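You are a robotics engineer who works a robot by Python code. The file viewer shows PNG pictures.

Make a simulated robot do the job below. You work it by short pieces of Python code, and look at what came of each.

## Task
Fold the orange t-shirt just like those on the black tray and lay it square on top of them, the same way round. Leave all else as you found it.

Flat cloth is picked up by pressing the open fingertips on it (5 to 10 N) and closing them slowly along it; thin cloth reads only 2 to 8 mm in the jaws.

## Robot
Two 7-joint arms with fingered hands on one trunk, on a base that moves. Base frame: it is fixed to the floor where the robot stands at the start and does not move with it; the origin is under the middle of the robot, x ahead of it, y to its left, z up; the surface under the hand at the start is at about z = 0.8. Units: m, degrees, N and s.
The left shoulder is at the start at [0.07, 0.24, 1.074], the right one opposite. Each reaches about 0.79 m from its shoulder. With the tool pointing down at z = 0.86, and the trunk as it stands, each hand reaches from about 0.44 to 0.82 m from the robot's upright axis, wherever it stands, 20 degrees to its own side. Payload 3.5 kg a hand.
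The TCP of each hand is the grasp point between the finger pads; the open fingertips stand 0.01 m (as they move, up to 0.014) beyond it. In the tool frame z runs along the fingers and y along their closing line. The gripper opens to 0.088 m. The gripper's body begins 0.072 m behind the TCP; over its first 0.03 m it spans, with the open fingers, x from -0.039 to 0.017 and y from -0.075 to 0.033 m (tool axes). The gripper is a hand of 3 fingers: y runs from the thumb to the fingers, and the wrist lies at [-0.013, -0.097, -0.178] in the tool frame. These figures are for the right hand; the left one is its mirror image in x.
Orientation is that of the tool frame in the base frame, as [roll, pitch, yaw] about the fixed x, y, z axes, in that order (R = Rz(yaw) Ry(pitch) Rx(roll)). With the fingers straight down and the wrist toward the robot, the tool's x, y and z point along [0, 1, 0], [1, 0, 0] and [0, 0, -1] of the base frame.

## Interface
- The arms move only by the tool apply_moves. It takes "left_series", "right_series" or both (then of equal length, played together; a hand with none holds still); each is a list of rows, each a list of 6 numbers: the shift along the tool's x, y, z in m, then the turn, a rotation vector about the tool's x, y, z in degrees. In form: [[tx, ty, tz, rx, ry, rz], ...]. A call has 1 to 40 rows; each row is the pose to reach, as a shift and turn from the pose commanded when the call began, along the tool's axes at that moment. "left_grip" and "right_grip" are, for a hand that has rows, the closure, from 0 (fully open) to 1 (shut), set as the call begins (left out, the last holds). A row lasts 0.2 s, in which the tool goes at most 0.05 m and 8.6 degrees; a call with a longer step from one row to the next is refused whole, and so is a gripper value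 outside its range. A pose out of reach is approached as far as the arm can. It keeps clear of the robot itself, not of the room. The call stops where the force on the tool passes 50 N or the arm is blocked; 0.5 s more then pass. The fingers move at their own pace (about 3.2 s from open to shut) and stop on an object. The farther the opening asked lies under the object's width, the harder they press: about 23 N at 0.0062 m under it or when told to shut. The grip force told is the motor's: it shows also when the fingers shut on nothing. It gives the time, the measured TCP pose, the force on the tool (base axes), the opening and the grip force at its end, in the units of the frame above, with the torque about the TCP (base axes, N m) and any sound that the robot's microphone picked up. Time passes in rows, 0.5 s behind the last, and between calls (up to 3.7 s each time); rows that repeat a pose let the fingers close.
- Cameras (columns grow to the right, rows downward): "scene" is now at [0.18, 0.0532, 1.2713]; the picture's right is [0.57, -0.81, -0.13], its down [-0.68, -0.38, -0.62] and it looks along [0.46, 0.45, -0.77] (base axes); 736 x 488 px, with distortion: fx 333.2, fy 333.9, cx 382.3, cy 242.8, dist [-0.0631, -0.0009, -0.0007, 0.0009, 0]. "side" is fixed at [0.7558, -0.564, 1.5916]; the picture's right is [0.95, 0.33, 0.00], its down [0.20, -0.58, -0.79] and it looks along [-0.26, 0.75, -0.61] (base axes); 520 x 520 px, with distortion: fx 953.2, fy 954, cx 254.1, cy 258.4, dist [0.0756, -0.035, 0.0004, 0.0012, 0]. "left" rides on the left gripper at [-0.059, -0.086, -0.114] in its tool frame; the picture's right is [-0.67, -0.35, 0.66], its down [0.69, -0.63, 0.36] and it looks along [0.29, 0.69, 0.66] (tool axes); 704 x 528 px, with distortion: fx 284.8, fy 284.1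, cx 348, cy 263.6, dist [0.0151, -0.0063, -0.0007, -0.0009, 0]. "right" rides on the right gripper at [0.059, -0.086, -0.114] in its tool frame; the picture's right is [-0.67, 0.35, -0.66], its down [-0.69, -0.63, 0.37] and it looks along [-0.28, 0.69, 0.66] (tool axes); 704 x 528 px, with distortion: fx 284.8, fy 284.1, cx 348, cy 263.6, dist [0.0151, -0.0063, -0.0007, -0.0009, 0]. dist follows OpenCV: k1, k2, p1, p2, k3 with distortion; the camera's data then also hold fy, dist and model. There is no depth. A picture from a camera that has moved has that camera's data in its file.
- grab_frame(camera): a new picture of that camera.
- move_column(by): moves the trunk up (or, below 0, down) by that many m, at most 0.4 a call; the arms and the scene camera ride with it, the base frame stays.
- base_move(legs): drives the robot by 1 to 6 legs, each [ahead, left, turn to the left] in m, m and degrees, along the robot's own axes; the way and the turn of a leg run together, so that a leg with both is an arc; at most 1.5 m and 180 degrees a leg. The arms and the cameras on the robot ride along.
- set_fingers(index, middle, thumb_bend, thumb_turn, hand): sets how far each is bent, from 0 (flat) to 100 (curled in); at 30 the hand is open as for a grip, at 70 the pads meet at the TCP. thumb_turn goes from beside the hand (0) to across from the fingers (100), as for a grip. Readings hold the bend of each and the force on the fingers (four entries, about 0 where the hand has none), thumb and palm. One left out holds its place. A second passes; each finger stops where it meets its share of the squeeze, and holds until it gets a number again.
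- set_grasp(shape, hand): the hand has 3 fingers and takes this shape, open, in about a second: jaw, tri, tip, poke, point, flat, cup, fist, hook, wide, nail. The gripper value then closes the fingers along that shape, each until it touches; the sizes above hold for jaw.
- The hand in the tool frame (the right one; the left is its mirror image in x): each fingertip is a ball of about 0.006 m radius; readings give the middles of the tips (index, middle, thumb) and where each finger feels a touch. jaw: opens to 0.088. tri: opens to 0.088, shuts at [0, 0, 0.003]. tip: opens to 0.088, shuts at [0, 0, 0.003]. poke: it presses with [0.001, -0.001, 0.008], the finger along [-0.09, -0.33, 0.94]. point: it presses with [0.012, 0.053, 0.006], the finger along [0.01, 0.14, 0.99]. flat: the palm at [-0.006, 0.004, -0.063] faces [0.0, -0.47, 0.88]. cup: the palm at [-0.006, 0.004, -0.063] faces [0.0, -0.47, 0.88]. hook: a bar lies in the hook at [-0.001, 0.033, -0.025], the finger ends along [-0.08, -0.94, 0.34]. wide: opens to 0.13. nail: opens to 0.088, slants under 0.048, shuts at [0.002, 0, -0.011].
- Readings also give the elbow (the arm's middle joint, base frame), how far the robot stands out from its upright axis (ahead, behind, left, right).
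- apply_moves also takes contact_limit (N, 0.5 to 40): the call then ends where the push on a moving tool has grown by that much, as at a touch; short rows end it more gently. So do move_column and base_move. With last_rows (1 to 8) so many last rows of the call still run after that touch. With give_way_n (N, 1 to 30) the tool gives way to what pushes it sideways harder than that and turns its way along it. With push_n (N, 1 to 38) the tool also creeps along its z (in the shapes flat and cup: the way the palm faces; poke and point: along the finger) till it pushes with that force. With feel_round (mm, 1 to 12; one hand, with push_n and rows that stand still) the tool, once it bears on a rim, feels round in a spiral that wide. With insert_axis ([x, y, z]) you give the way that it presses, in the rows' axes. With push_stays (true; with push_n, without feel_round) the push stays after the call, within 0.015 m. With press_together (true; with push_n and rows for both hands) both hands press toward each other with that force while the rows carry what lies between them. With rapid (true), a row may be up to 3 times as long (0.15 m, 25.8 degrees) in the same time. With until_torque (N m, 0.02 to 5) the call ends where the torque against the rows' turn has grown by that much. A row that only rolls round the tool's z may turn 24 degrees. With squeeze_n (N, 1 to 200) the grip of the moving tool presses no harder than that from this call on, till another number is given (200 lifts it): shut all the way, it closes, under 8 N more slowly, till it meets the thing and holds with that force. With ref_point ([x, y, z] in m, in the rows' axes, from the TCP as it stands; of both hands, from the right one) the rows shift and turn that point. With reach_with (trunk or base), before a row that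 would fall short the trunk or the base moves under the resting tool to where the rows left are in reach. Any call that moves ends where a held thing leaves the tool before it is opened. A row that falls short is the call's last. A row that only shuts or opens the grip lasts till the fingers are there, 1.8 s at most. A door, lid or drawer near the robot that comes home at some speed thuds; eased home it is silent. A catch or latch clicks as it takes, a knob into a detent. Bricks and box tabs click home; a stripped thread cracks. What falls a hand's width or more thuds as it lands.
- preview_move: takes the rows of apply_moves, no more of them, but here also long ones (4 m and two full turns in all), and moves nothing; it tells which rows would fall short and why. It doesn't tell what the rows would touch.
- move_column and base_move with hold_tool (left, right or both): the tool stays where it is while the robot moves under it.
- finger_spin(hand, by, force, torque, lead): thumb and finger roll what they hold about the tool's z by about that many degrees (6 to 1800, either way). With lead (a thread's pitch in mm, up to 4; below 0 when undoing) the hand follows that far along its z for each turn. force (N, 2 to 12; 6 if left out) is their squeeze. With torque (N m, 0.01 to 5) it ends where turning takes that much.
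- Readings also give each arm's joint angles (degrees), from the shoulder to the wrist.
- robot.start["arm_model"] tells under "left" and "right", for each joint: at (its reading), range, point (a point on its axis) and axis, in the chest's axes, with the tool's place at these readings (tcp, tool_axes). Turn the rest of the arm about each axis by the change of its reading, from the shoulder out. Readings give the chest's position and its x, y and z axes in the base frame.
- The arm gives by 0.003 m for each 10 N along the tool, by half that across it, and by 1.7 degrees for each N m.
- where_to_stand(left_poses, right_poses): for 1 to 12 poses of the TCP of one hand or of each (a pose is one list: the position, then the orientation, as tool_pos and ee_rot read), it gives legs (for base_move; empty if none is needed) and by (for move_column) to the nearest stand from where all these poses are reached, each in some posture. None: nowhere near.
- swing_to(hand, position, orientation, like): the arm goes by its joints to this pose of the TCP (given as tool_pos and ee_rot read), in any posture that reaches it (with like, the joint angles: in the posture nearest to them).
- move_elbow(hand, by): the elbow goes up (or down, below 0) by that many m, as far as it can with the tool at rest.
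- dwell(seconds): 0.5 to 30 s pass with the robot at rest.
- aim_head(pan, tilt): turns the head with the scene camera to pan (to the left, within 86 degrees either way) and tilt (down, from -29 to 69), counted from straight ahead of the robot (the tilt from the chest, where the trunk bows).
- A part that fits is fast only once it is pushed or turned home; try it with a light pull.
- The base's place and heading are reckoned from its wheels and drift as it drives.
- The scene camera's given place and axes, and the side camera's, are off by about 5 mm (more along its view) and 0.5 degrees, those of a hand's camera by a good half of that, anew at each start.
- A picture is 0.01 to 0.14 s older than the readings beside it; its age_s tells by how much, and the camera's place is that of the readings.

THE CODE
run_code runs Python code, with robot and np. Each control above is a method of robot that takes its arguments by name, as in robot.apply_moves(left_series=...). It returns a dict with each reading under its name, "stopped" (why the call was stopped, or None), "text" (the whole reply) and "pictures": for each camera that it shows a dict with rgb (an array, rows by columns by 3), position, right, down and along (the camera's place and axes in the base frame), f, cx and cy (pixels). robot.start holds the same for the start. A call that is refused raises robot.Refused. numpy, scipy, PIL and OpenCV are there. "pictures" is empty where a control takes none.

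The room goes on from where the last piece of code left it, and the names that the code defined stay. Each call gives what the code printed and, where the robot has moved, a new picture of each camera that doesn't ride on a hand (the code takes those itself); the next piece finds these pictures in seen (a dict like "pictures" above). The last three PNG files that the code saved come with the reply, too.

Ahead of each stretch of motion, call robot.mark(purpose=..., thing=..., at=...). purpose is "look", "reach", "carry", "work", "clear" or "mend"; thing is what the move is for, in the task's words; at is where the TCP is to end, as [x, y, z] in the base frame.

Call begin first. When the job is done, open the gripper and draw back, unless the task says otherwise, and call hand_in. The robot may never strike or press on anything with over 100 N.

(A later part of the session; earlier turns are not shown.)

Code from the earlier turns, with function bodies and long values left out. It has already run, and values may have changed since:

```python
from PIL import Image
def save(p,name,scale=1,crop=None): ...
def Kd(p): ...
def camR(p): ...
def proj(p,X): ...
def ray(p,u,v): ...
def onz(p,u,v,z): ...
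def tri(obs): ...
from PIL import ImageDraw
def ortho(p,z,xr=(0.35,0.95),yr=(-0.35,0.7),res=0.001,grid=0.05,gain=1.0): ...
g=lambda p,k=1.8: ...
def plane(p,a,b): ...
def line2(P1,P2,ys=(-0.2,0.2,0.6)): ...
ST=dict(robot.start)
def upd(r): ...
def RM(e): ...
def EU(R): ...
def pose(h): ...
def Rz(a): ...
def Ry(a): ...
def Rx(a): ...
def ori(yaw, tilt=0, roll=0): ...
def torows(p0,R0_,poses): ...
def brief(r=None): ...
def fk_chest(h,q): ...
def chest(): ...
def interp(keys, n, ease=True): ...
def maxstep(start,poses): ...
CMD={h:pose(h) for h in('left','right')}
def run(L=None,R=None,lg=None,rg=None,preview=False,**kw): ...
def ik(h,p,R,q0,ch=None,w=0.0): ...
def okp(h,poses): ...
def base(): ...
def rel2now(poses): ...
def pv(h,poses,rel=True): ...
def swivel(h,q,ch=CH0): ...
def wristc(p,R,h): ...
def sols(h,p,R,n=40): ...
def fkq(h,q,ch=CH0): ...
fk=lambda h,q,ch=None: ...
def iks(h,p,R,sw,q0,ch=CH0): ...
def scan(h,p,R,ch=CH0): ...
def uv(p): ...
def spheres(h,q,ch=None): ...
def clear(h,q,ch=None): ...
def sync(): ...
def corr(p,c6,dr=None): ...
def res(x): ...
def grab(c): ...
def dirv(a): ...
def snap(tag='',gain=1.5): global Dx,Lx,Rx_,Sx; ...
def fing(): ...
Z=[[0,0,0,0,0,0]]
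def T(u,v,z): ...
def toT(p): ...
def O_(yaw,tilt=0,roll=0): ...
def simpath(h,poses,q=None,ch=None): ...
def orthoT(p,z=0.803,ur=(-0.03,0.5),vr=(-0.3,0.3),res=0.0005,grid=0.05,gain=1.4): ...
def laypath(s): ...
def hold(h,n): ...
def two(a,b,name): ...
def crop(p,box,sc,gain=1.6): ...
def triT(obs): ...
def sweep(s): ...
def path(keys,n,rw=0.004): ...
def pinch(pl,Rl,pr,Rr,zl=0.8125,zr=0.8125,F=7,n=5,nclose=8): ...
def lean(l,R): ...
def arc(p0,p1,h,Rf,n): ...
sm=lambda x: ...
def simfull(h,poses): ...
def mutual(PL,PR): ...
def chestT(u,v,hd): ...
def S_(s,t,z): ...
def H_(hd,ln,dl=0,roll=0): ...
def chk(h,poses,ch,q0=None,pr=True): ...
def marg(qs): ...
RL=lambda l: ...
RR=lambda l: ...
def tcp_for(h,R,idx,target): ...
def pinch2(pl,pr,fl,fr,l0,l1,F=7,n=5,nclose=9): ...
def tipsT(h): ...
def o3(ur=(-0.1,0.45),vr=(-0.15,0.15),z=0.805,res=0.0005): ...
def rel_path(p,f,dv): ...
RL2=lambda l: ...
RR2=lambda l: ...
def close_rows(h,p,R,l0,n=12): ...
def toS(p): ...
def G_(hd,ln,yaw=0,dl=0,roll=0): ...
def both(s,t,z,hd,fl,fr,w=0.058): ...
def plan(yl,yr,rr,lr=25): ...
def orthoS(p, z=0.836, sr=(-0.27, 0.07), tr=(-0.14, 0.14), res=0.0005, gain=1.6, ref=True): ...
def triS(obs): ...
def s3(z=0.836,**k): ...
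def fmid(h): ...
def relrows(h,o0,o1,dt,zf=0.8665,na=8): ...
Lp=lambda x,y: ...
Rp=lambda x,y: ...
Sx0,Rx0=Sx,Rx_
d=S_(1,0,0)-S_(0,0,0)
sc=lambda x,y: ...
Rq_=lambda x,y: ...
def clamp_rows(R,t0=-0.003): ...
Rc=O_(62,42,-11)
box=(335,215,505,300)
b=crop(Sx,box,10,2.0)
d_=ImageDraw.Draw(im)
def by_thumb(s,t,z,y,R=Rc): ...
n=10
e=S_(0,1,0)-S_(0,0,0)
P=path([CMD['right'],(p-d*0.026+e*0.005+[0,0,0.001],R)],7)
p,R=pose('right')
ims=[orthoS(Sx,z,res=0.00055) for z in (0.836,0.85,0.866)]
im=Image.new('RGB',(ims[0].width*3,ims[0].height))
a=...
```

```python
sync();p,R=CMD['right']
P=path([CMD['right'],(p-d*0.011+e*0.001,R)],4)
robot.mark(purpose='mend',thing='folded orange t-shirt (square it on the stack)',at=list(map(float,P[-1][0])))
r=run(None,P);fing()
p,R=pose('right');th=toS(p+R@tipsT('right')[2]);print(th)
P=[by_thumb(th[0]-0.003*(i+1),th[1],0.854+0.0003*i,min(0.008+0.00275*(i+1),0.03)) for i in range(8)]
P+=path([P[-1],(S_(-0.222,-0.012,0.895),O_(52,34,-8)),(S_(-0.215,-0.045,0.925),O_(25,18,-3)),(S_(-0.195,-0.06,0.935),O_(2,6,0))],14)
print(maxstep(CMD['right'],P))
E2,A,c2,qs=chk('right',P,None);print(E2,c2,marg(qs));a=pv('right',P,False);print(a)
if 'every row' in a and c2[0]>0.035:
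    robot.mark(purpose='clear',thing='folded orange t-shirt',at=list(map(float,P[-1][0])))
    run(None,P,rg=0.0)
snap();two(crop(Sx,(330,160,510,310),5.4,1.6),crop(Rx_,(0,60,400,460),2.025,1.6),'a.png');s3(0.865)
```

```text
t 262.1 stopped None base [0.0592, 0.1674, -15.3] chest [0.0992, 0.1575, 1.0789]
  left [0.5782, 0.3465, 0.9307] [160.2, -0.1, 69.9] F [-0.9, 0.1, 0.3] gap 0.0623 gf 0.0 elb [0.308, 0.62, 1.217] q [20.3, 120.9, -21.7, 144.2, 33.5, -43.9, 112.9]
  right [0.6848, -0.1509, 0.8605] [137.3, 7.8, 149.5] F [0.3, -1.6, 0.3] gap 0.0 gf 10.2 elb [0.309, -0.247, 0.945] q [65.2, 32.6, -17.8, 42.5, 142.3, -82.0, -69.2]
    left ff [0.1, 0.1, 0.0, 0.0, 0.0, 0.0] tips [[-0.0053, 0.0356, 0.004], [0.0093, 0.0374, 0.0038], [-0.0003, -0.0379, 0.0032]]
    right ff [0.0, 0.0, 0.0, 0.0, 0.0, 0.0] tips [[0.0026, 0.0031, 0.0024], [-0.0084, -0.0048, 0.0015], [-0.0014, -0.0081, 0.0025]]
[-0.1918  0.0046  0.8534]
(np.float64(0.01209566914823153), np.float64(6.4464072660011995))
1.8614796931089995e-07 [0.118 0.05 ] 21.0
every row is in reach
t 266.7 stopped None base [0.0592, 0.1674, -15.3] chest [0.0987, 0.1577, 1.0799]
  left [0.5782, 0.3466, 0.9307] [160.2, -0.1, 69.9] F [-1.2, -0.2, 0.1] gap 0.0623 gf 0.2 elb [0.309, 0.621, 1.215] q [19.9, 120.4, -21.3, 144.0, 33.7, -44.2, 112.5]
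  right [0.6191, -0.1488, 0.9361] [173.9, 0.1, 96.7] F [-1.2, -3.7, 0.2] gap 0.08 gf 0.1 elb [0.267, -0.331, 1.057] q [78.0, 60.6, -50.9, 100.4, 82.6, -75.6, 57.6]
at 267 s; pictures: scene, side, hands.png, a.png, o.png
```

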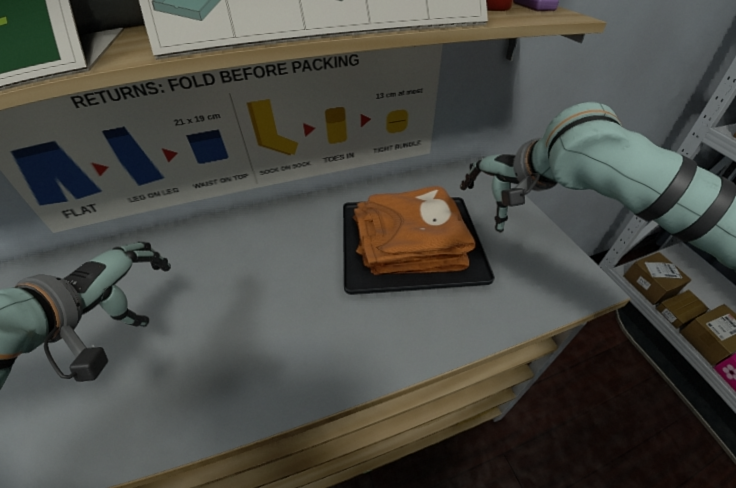

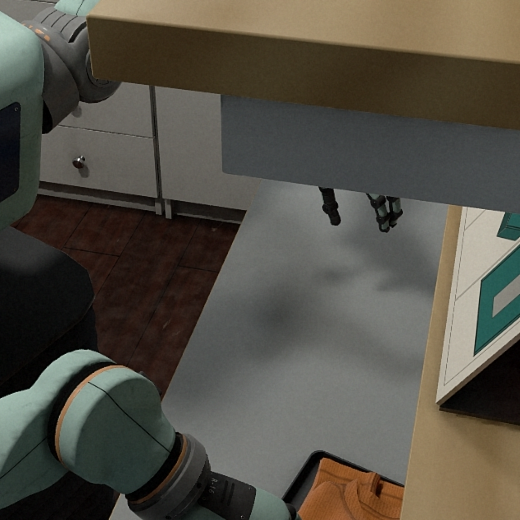

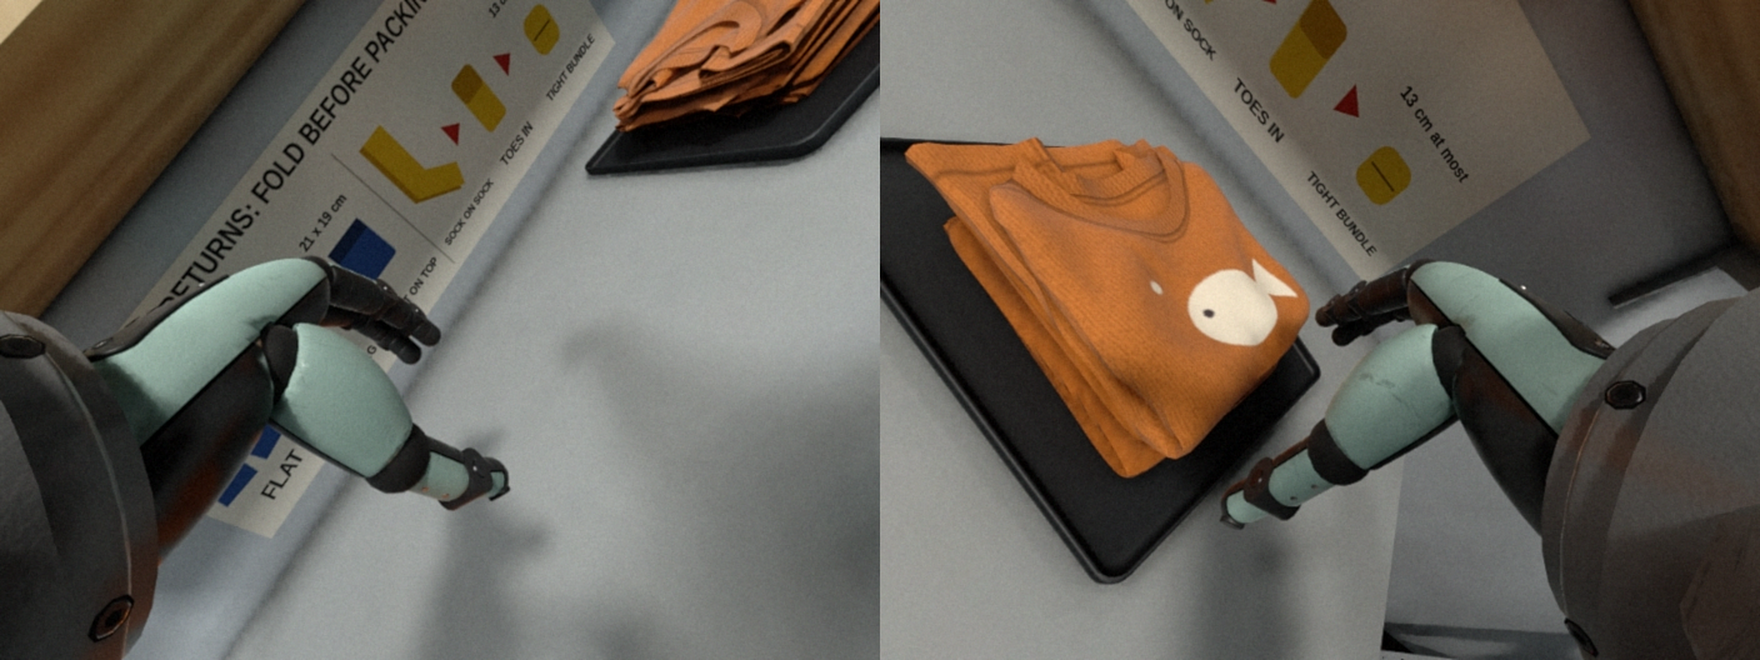

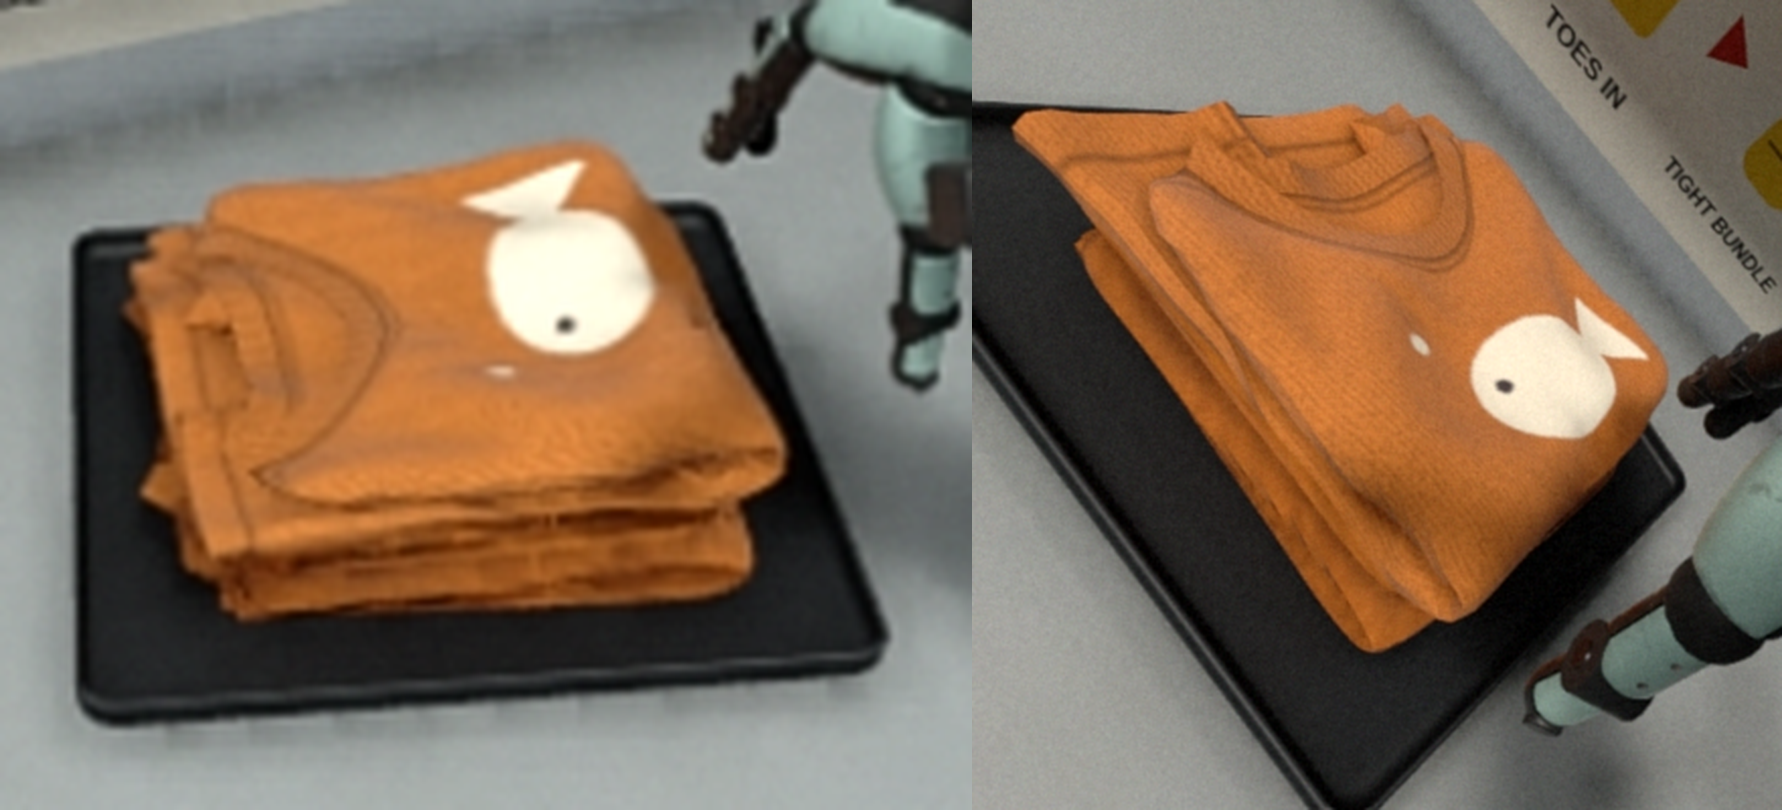

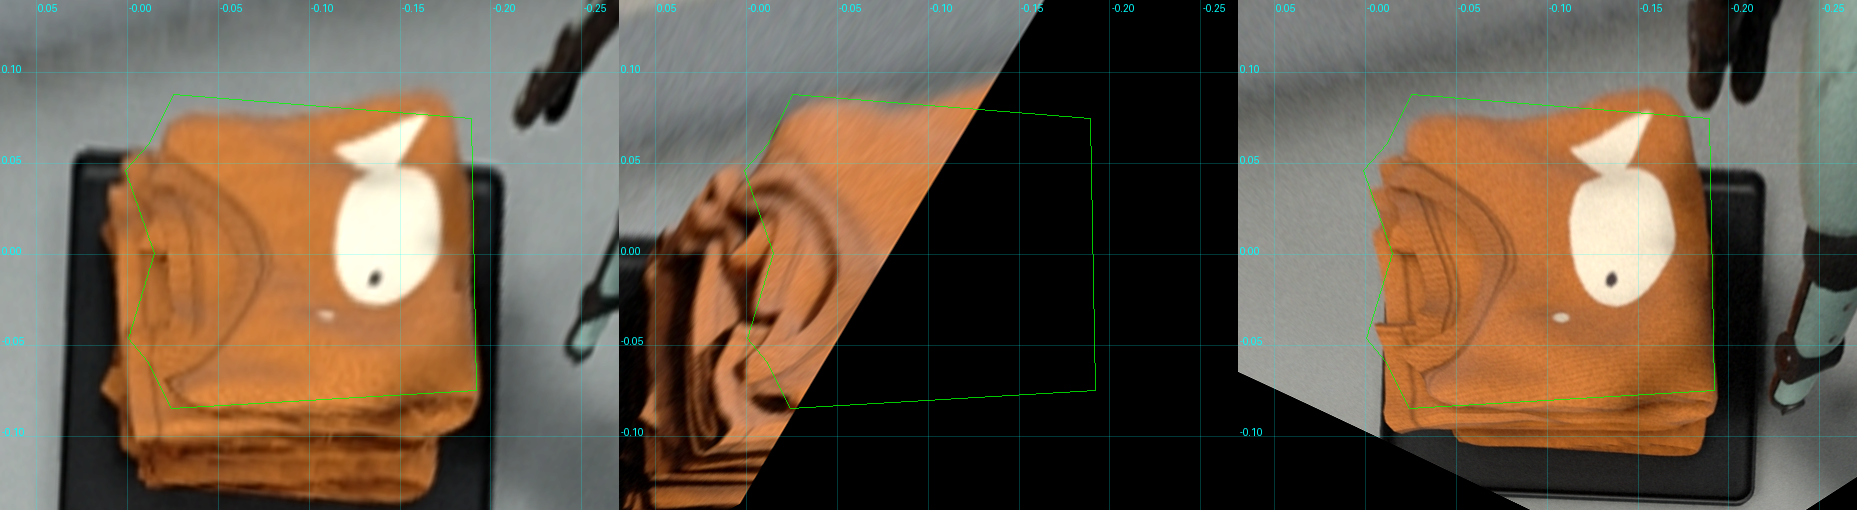

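```python
sync()
Rb=O_(-8,1,-5)
P=path([CMD['right'],(S_(-0.08,-0.02,0.925),O_(-4,3,-2)),(S_(0.025,0.0,0.905),Rb),(S_(0.039,0.0,0.86),Rb),(S_(0.034,0.0,0.837),Rb)],16)
P+=[(S_(s,0.0,0.8365),Rb) for s in (0.029,0.024,0.020,0.017,0.014,0.0115)]
for t in tipsT('right'): print(np.round(toS(P[-1][0]+Rb@t),4))
print(np.round([toS(p)[[0,2]] for p,R in P[:16]],3).tolist(),maxstep(CMD['right'],P))
E2,A,c2,qs=chk('right',P,None);print(E2,c2,marg(qs));a=pv('right',P,False);print(a);m=mutual([CMD['left']]*len(P),P)
if 'every row' in a and c2[0]>0.035 and m>0.01:
    robot.mark(purpose='mend',thing='folded shirts on the black tray (ease the nudged one back)',at=list(map(float,P[-1][0])))
    run(None,P);fing()
    snap();two(crop(Sx,(330,160,510,310),5.4,1.6),crop(Rx_,(100,168,460,528),2.25,1.6),'a.png')
    box=(335,215,505,300);a=crop(Sx0,box,10,2.0);b=crop(Sx,box,10,2.0)
    im=Image.new('RGB',(1700,1700));im.paste(a,(0,0));im.paste(b,(0,850));d_=ImageDraw.Draw(im)
    for x in range(0,1700,200): d_.line([(x,0),(x,1700)],fill=(0,255,255),width=1)
    im.save('b.png')
```

```text
[0.0208 0.0498 0.8355]
[0.0065 0.0496 0.8355]
[ 0.0072 -0.0496  0.8348]
[[-0.186, 0.936], [-0.174, 0.935], [-0.159, 0.934], [-0.142, 0.932], [-0.122, 0.93], [-0.1, 0.928], [-0.077, 0.925], [-0.051, 0.922], [-0.023, 0.918], [0.003, 0.914], [0.02, 0.908], [0.03, 0.897], [0.037, 0.876], [0.039, 0.858], [0.037, 0.846], [0.034, 0.837]] (np.float64(0.028984151652963416), np.float64(1.3551686973983652))
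3.0141043884761506e-06 [0.04  0.057] 35.0
every row is in reach
mutual 0.142
t 273.9 stopped None base [0.0592, 0.1674, -15.2] chest [0.099, 0.1586, 1.0803]
  left [0.5782, 0.3471, 0.9306] [160.2, 0.0, 69.9] F [-1.2, -0.4, 0.1] gap 0.0623 gf 0.0 elb [0.309, 0.622, 1.215] q [19.7, 120.1, -21.1, 144.1, 33.9, -44.5, 112.3]
  right [0.7091, 0.0467, 0.8355] [179.1, 5.2, 86.6] F [-0.4, -0.9, 1.1] gap 0.08 gf 0.1 elb [0.387, -0.13, 1.028] q [91.2, 16.7, -67.5, 60.7, 66.7, -81.2, 77.5]
    left ff [0.0, 0.0, 0.0, 0.0, 0.0, 0.0] tips [[-0.0053, 0.0356, 0.004], [0.0093, 0.0374, 0.0038], [-0.0003, -0.0379, 0.0032]]
    right ff [0.0, 0.3, 0.0, 0.0, 0.3, 0.0] tips [[0.0051, 0.0504, 0.0014], [-0.0099, 0.0499, 0.0034], [0.0001, -0.0498, 0.0008]]
at 274 s; pictures: scene, side, hands.png, a.png, b.png
```

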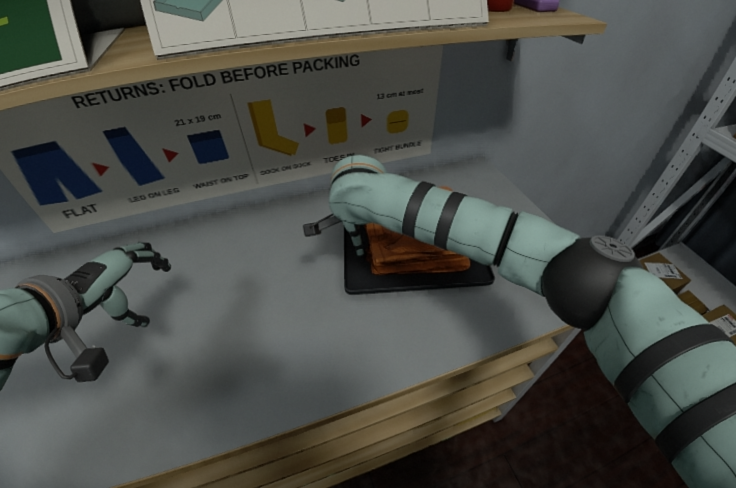

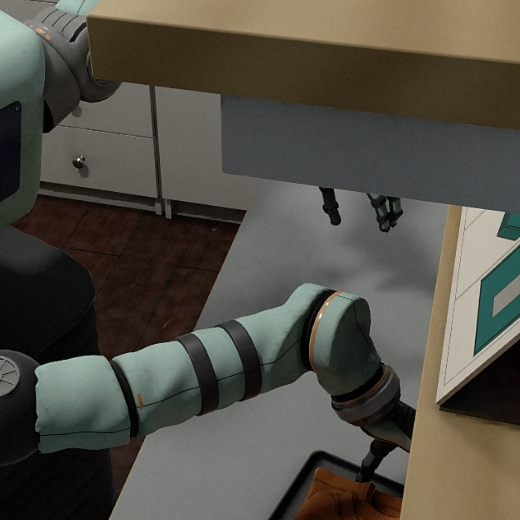

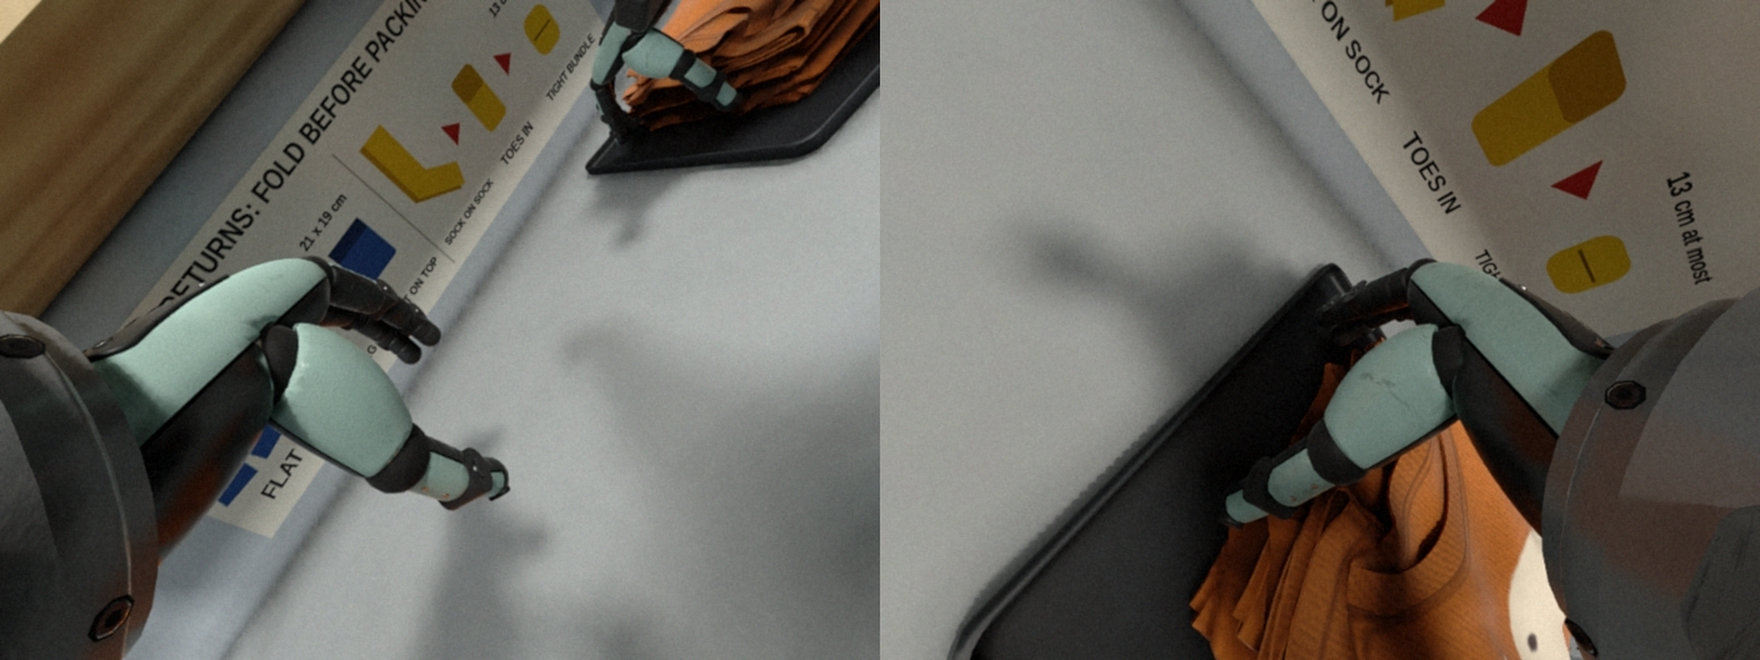

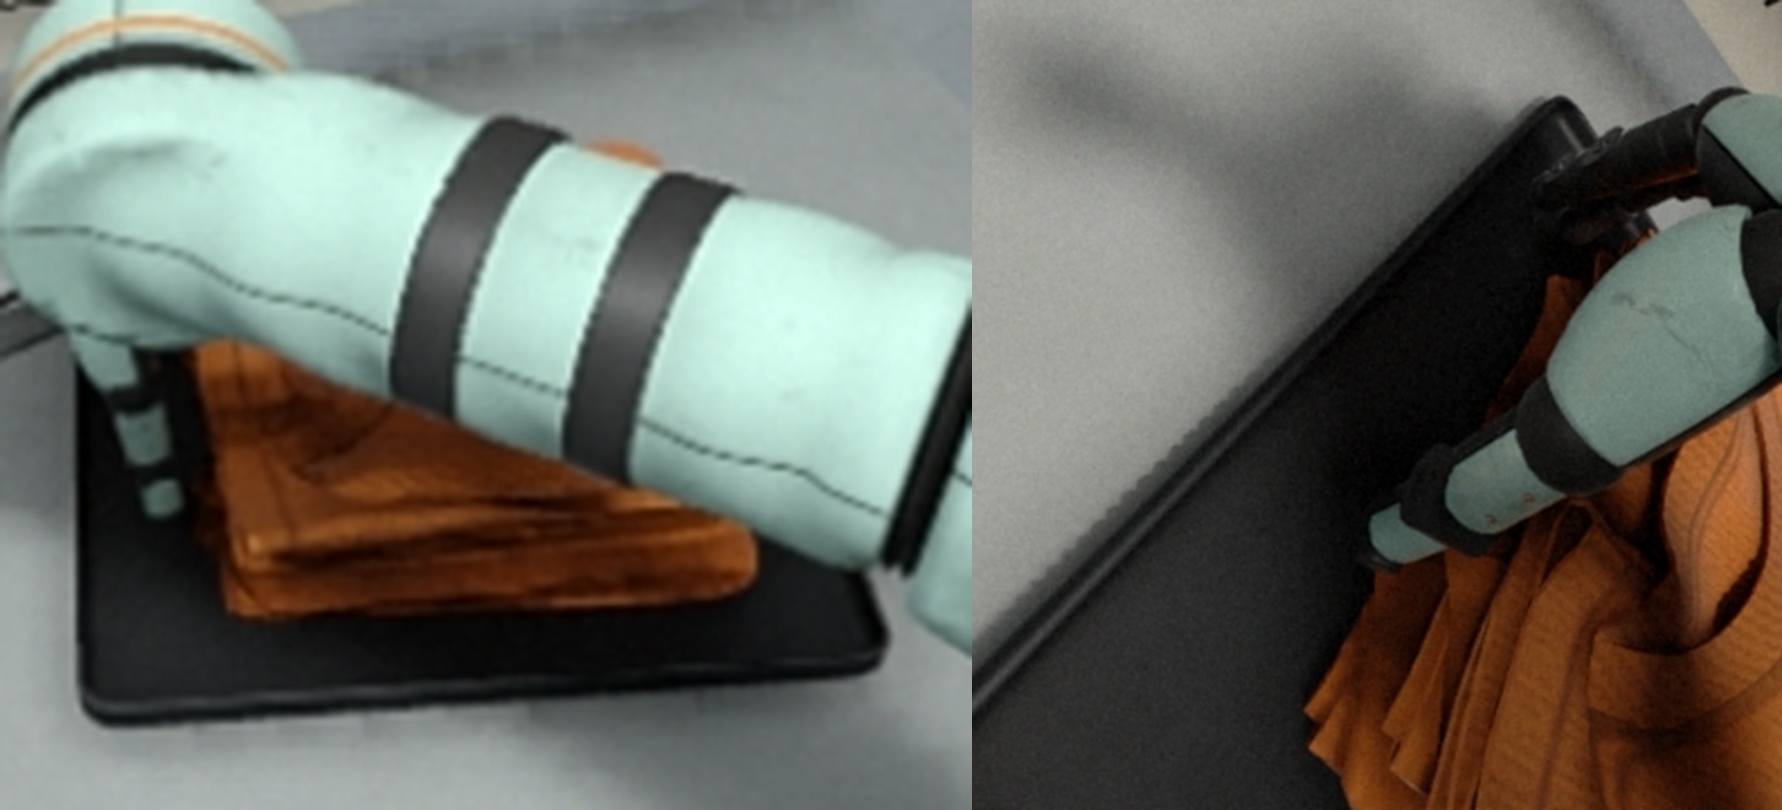

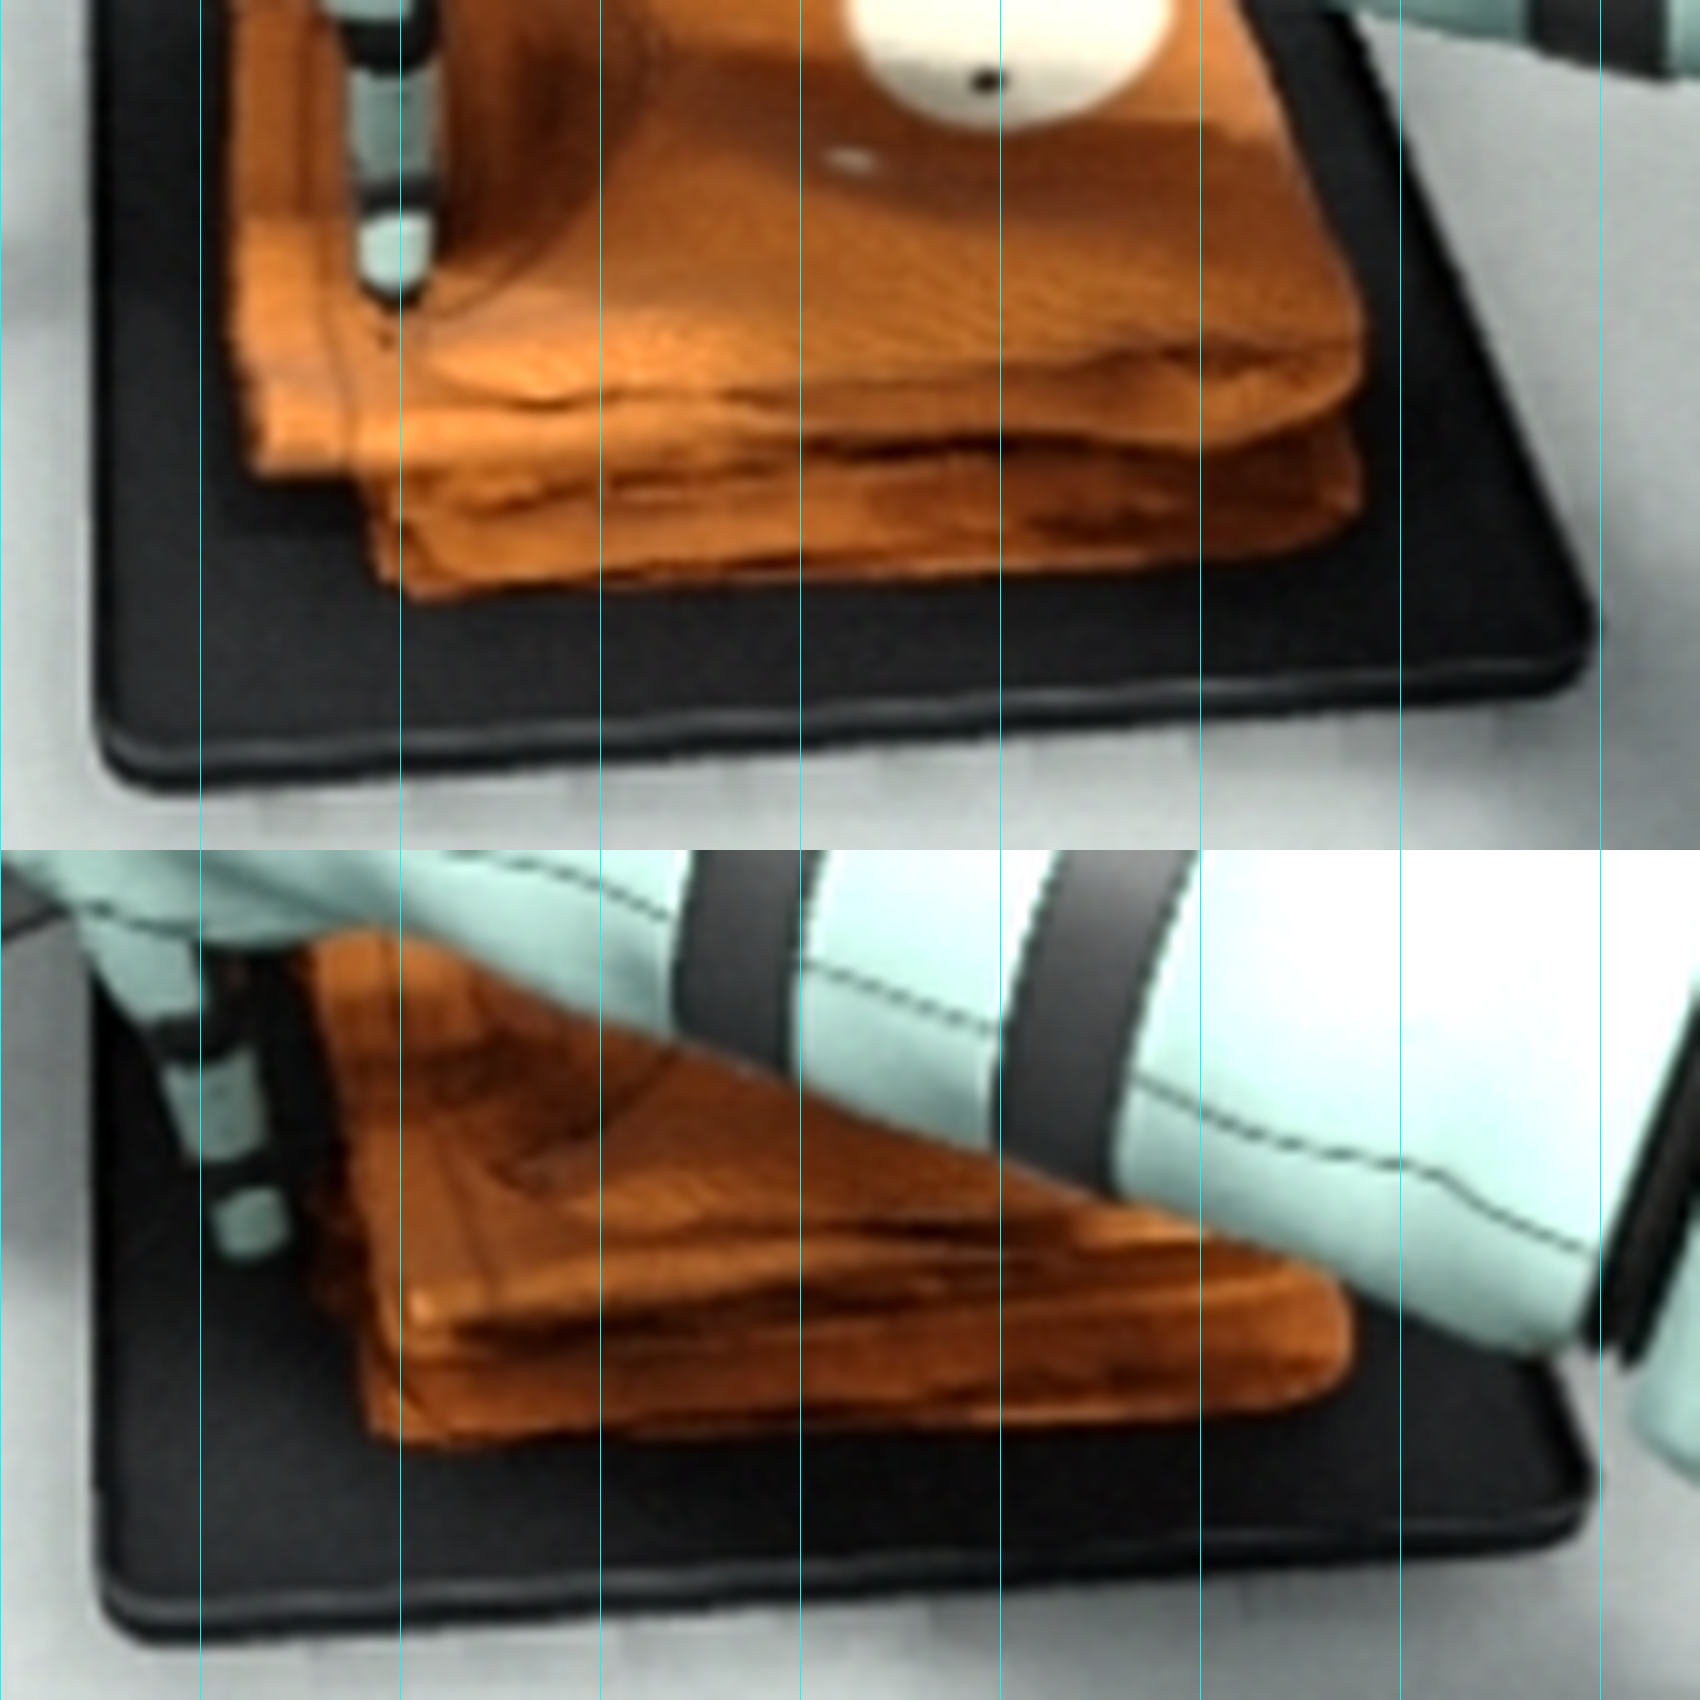

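```python
sync()
Rq=O_(-9,1.5,2)
P=path([CMD['right'],(S_(0.022,0.0,0.852),Rb),(S_(0.016,-0.002,0.89),O_(-8,1,-2)),(S_(-0.03,-0.004,0.9),Rq),(S_(-0.06,-0.005,0.885),Rq),(S_(-0.062,-0.005,0.862),Rq)],13)
print(np.round([toS(p)[[0,2]] for p,R in P],3).tolist())
E2,A,c2,qs=chk('right',P,None);print(E2,c2,marg(qs));a=pv('right',P,False);print(a)
if 'every row' in a and c2[0]>0.035:
    robot.mark(purpose='work',thing='folded orange t-shirt (smooth the shoulders, collar level with the hem)',at=list(map(float,S_(-0.03,-0.002,0.86))))
    run(None,P)
    r=upd(robot.apply_moves(right_series=Z*3,push_n=5.5));brief(r);sync()
    p,R=CMD['right'];print(toS(p))
    r=run(None,[(p+d*0.003*i+e*0.0003*i,Rz(-0.6*i)@R) for i in range(1,11)],push_n=5.5);fing()
    p,R=pose('right');print([np.round(toS(p+R@t),4) for t in tipsT('right')])
    snap();two(crop(Sx,(330,160,510,310),5.4,1.6),crop(Rx_,(150,228,450,528),2.7,1.6),'a.png');s3(0.865)
```

```text
[[0.017, 0.841], [0.022, 0.849], [0.022, 0.861], [0.02, 0.877], [0.016, 0.889], [0.007, 0.895], [-0.011, 0.898], [-0.029, 0.9], [-0.046, 0.896], [-0.058, 0.888], [-0.061, 0.879], [-0.062, 0.869], [-0.062, 0.862]]
5.2548739341065965e-08 [0.054 0.061] 38.0
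every row is in reach
t 279.2 stopped None base [0.0592, 0.1674, -15.3] chest [0.099, 0.158, 1.0796]
  left [0.5781, 0.3469, 0.9307] [160.2, 0.0, 69.9] F [-1.1, -0.4, 0.2] gap 0.0623 gf 0.0 elb [0.309, 0.621, 1.216] q [20.1, 120.5, -21.5, 144.1, 33.6, -44.1, 112.6]
  right [0.6932, -0.0266, 0.8626] [178.3, -2.0, 86.1] F [0.9, -3.5, 2.5] gap 0.0805 gf 0.0 elb [0.36, -0.215, 1.027] q [86.0, 32.7, -61.8, 76.4, 70.6, -79.2, 75.9]
t 280.4 stopped None base [0.0592, 0.1674, -15.2] chest [0.0988, 0.1581, 1.0796]
  left [0.5781, 0.347, 0.9306] [160.2, 0.0, 69.9] F [-1.2, -0.4, 0.2] gap 0.0623 gf 0.2 elb [0.309, 0.621, 1.216] q [20.0, 120.5, -21.4, 144.1, 33.7, -44.2, 112.6]
  right [0.6935, -0.0268, 0.8611] [178.3, -2.0, 86.1] F [1.1, -3.2, 4.5] gap 0.0777 gf 0.1 elb [0.36, -0.215, 1.026] q [85.8, 32.6, -61.8, 76.2, 70.3, -79.0, 75.7]
[-0.0629 -0.0048  0.8611]
t 282.8 stopped None base [0.0592, 0.1674, -15.3] chest [0.0985, 0.158, 1.0796]
  left [0.578, 0.347, 0.9307] [160.2, 0.0, 69.9] F [-1.1, -0.2, 0.3] gap 0.0623 gf 0.1 elb [0.309, 0.621, 1.216] q [20.0, 120.5, -21.4, 144.0, 33.7, -44.1, 112.5]
  right [0.701, 0.0021, 0.8591] [178.2, -2.0, 79.9] F [-1.8, -5.9, 6.1] gap 0.0761 gf 0.1 elb [0.374, -0.183, 1.027] q [88.0, 26.4, -63.0, 71.7, 68.1, -83.7, 85.4]
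    left ff [0.0, 0.0, 0.0, 0.0, 0.0, 0.0] tips [[-0.0053, 0.0356, 0.004], [0.0093, 0.0374, 0.0038], [-0.0003, -0.0379, 0.0032]]
    right ff [0.0, 0.0, 0.0, 0.0, 0.1, 0.1] tips [[0.0051, 0.0504, 0.0014], [-0.0092, 0.0502, 0.0025], [0.0004, -0.0459, 0.0013]]
[array([-0.0299,  0.0491,  0.8595]), array([-0.0441,  0.0484,  0.8579]), array([-0.0311, -0.0472,  0.8564])]
at 283 s; pictures: scene, side, hands.png, a.png, o.png
```

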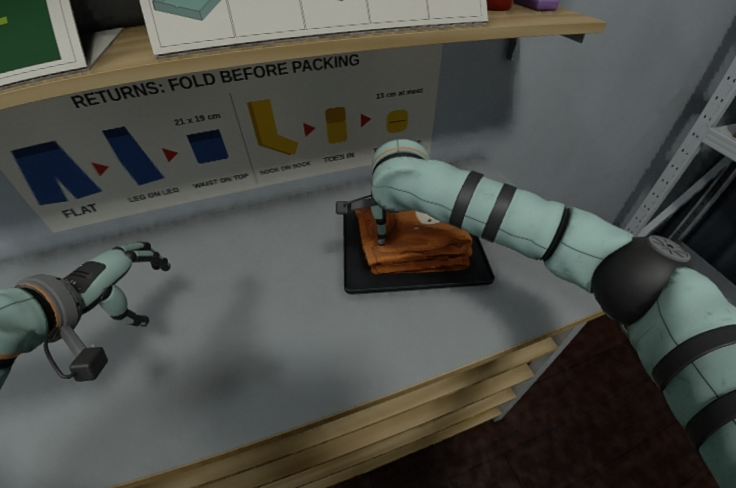

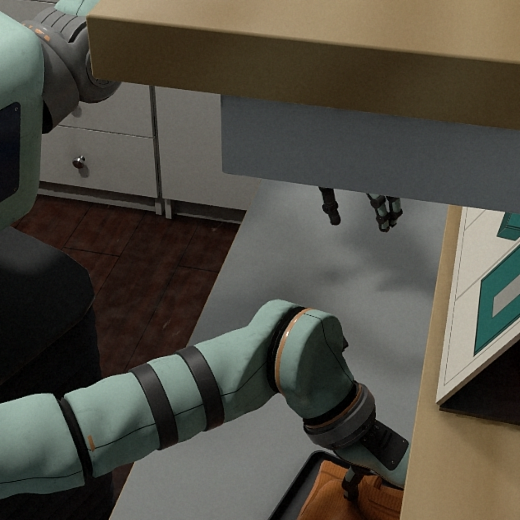

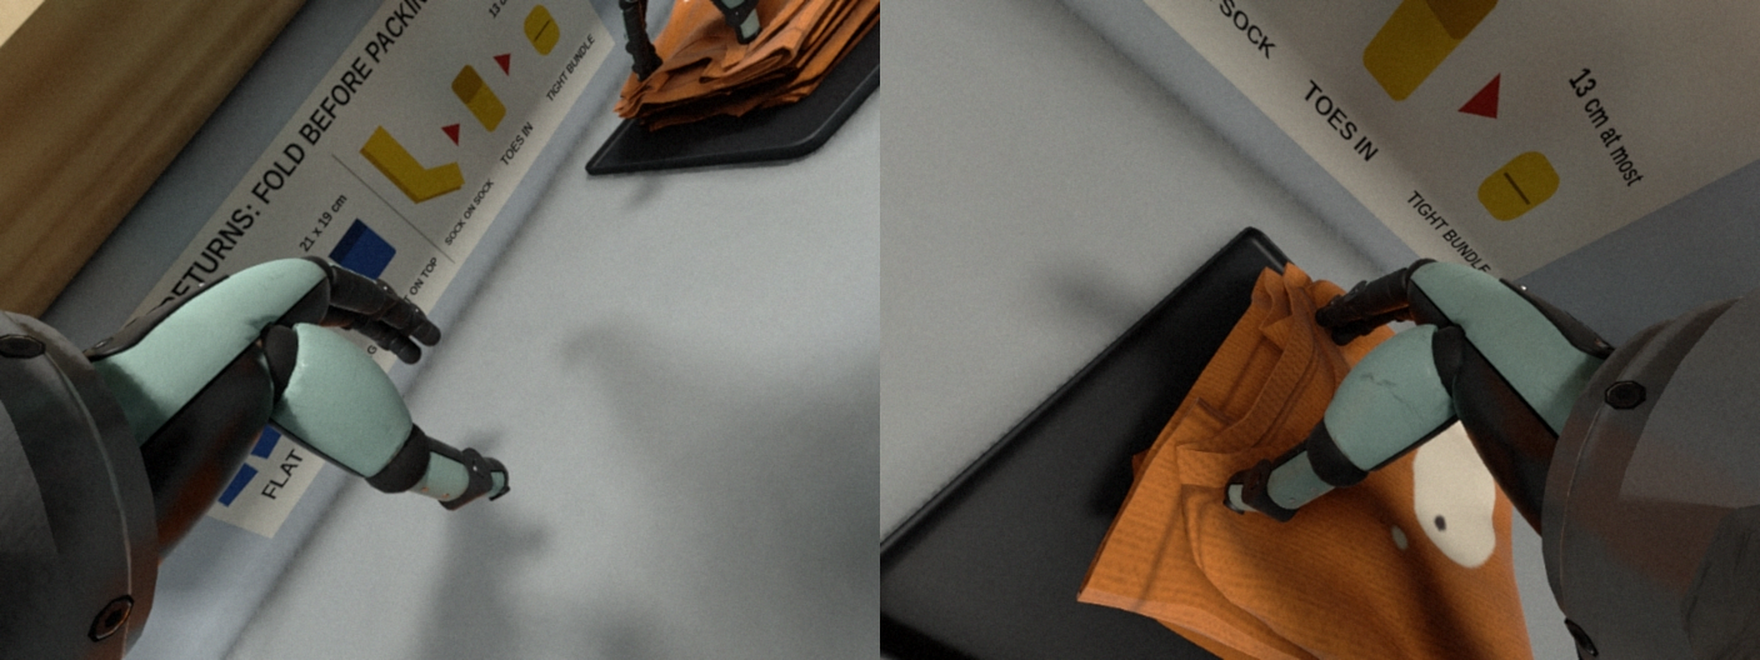

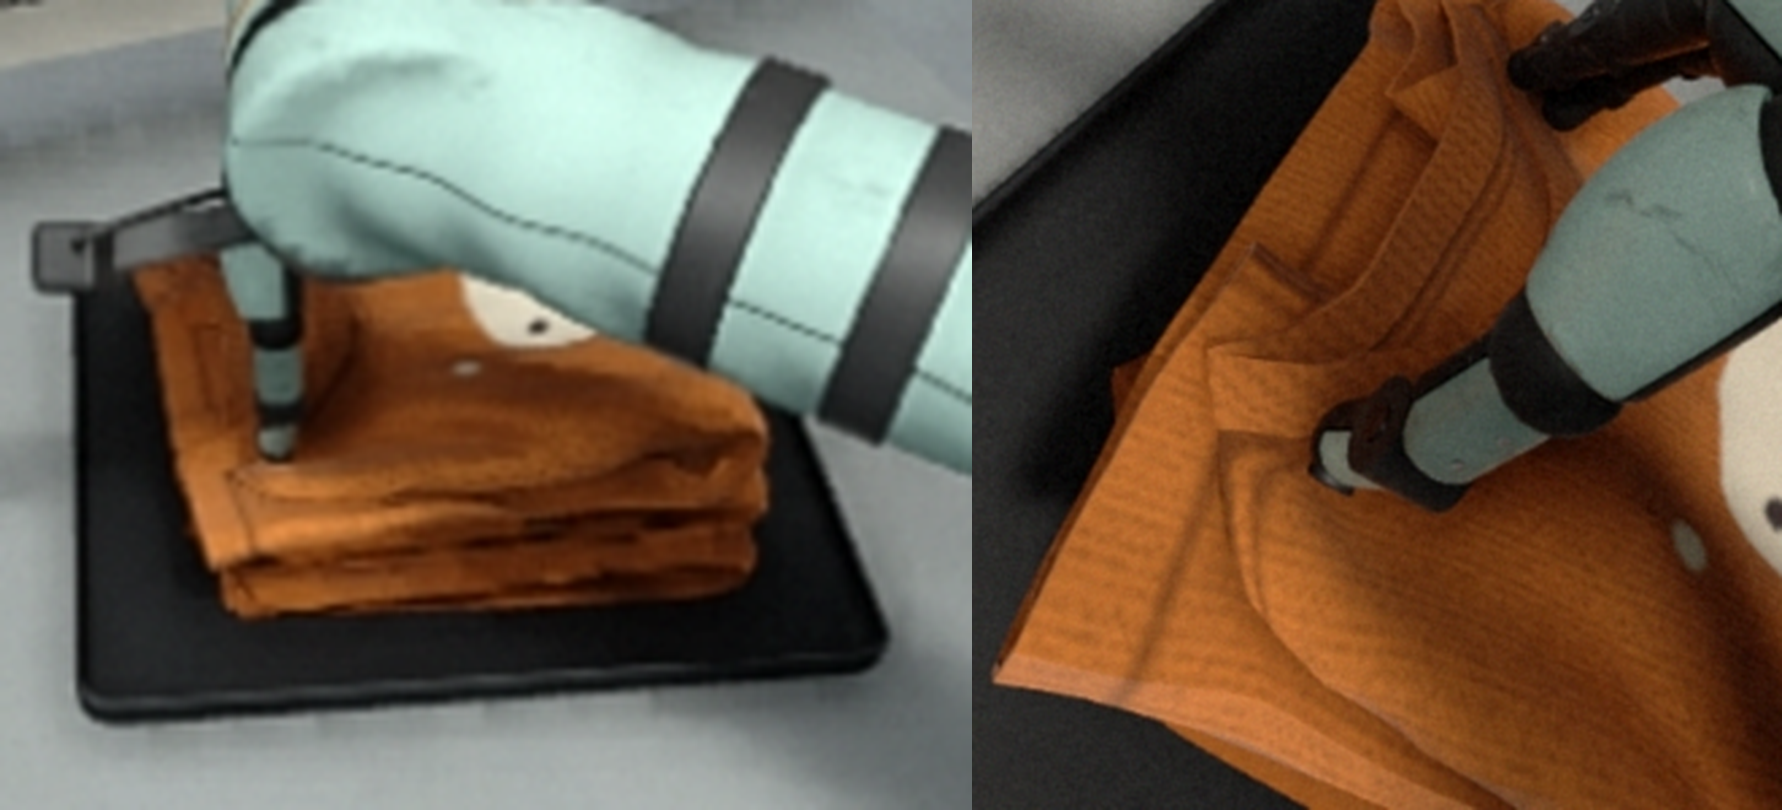

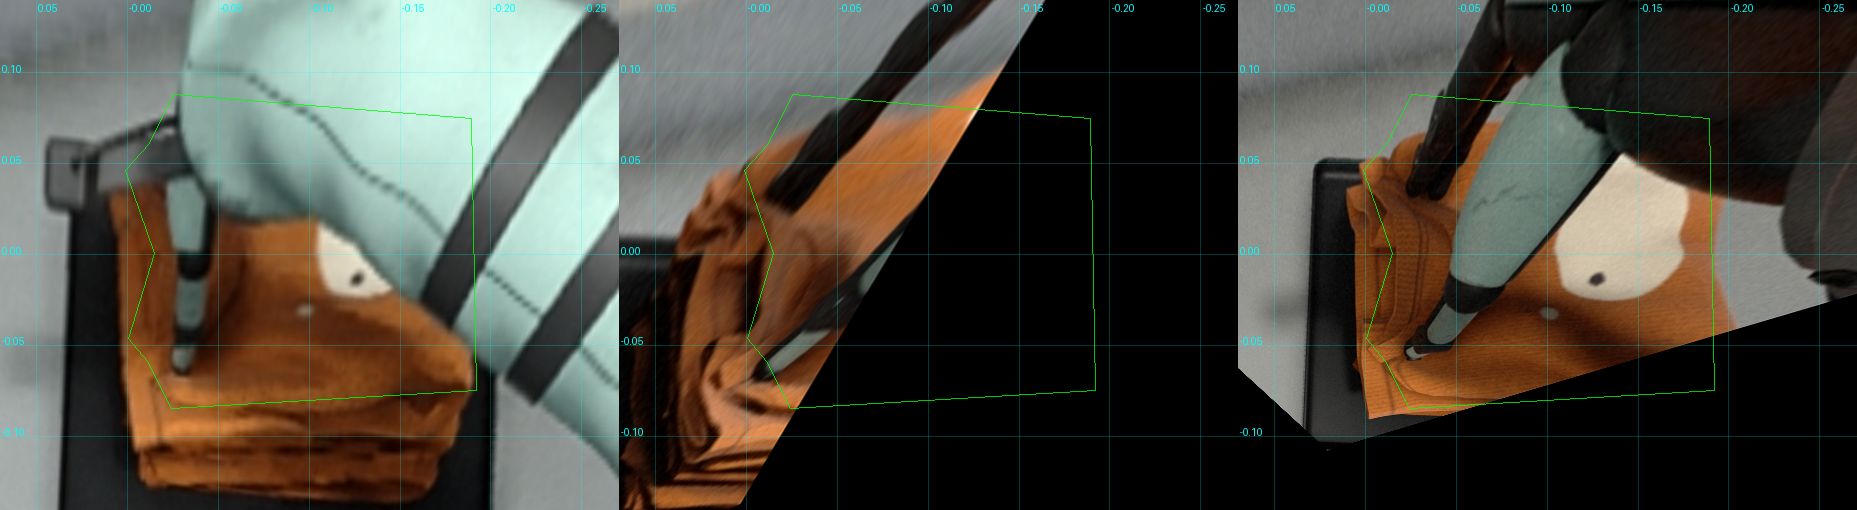

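```python
sync();p,R=CMD['right']
P=path([CMD['right'],(p+d*0.002+[0,0,0.008],R),(p+d*0.022+[0,0,0.009],R),(p+d*0.028+[0,0,0.035],R),(S_(-0.06,-0.03,0.92),O_(-8,3,2)),(S_(-0.195,-0.06,0.935),O_(2,6,0))],17)
print(np.round([toS(p)[[0,2]] for p,R in P],3).tolist())
E2,A,c2,qs=chk('right',P,None);print(E2,c2,marg(qs));a=pv('right',P,False);print(a)
if 'every row' in a and c2[0]>0.035:
    robot.mark(purpose='clear',thing='folded orange t-shirt',at=list(map(float,P[-1][0])))
    run(None,P)
snap();two(crop(Sx,(330,160,510,310),5.4,1.6),crop(Rx_,(0,60,400,460),2.025,1.6),'a.png');s3(0.865)
```

```text
[[-0.032, 0.867], [-0.022, 0.868], [-0.01, 0.869], [-0.006, 0.887], [-0.007, 0.9], [-0.019, 0.908], [-0.038, 0.915], [-0.058, 0.92], [-0.076, 0.923], [-0.094, 0.926], [-0.112, 0.929], [-0.13, 0.931], [-0.147, 0.933], [-0.163, 0.934], [-0.176, 0.935], [-0.187, 0.935], [-0.195, 0.935]]
7.326325406484534e-08 [0.057 0.088] 45.0
every row is in reach
t 289.1 stopped None base [0.0592, 0.1674, -15.2] chest [0.0988, 0.1572, 1.0791]
  left [0.5779, 0.3463, 0.9309] [160.2, -0.1, 69.9] F [-0.8, -0.3, 0.2] gap 0.0623 gf 0.0 elb [0.308, 0.621, 1.216] q [20.2, 120.8, -21.6, 144.1, 33.5, -44.0, 112.7]
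  right [0.6204, -0.1501, 0.9336] [174.0, 0.1, 97.1] F [0.5, -1.5, 0.0] gap 0.0842 gf 0.2 elb [0.267, -0.331, 1.052] q [77.4, 60.1, -50.0, 99.8, 82.7, -75.8, 56.4]
at 289 s; pictures: scene, side, hands.png, a.png, o.png
```

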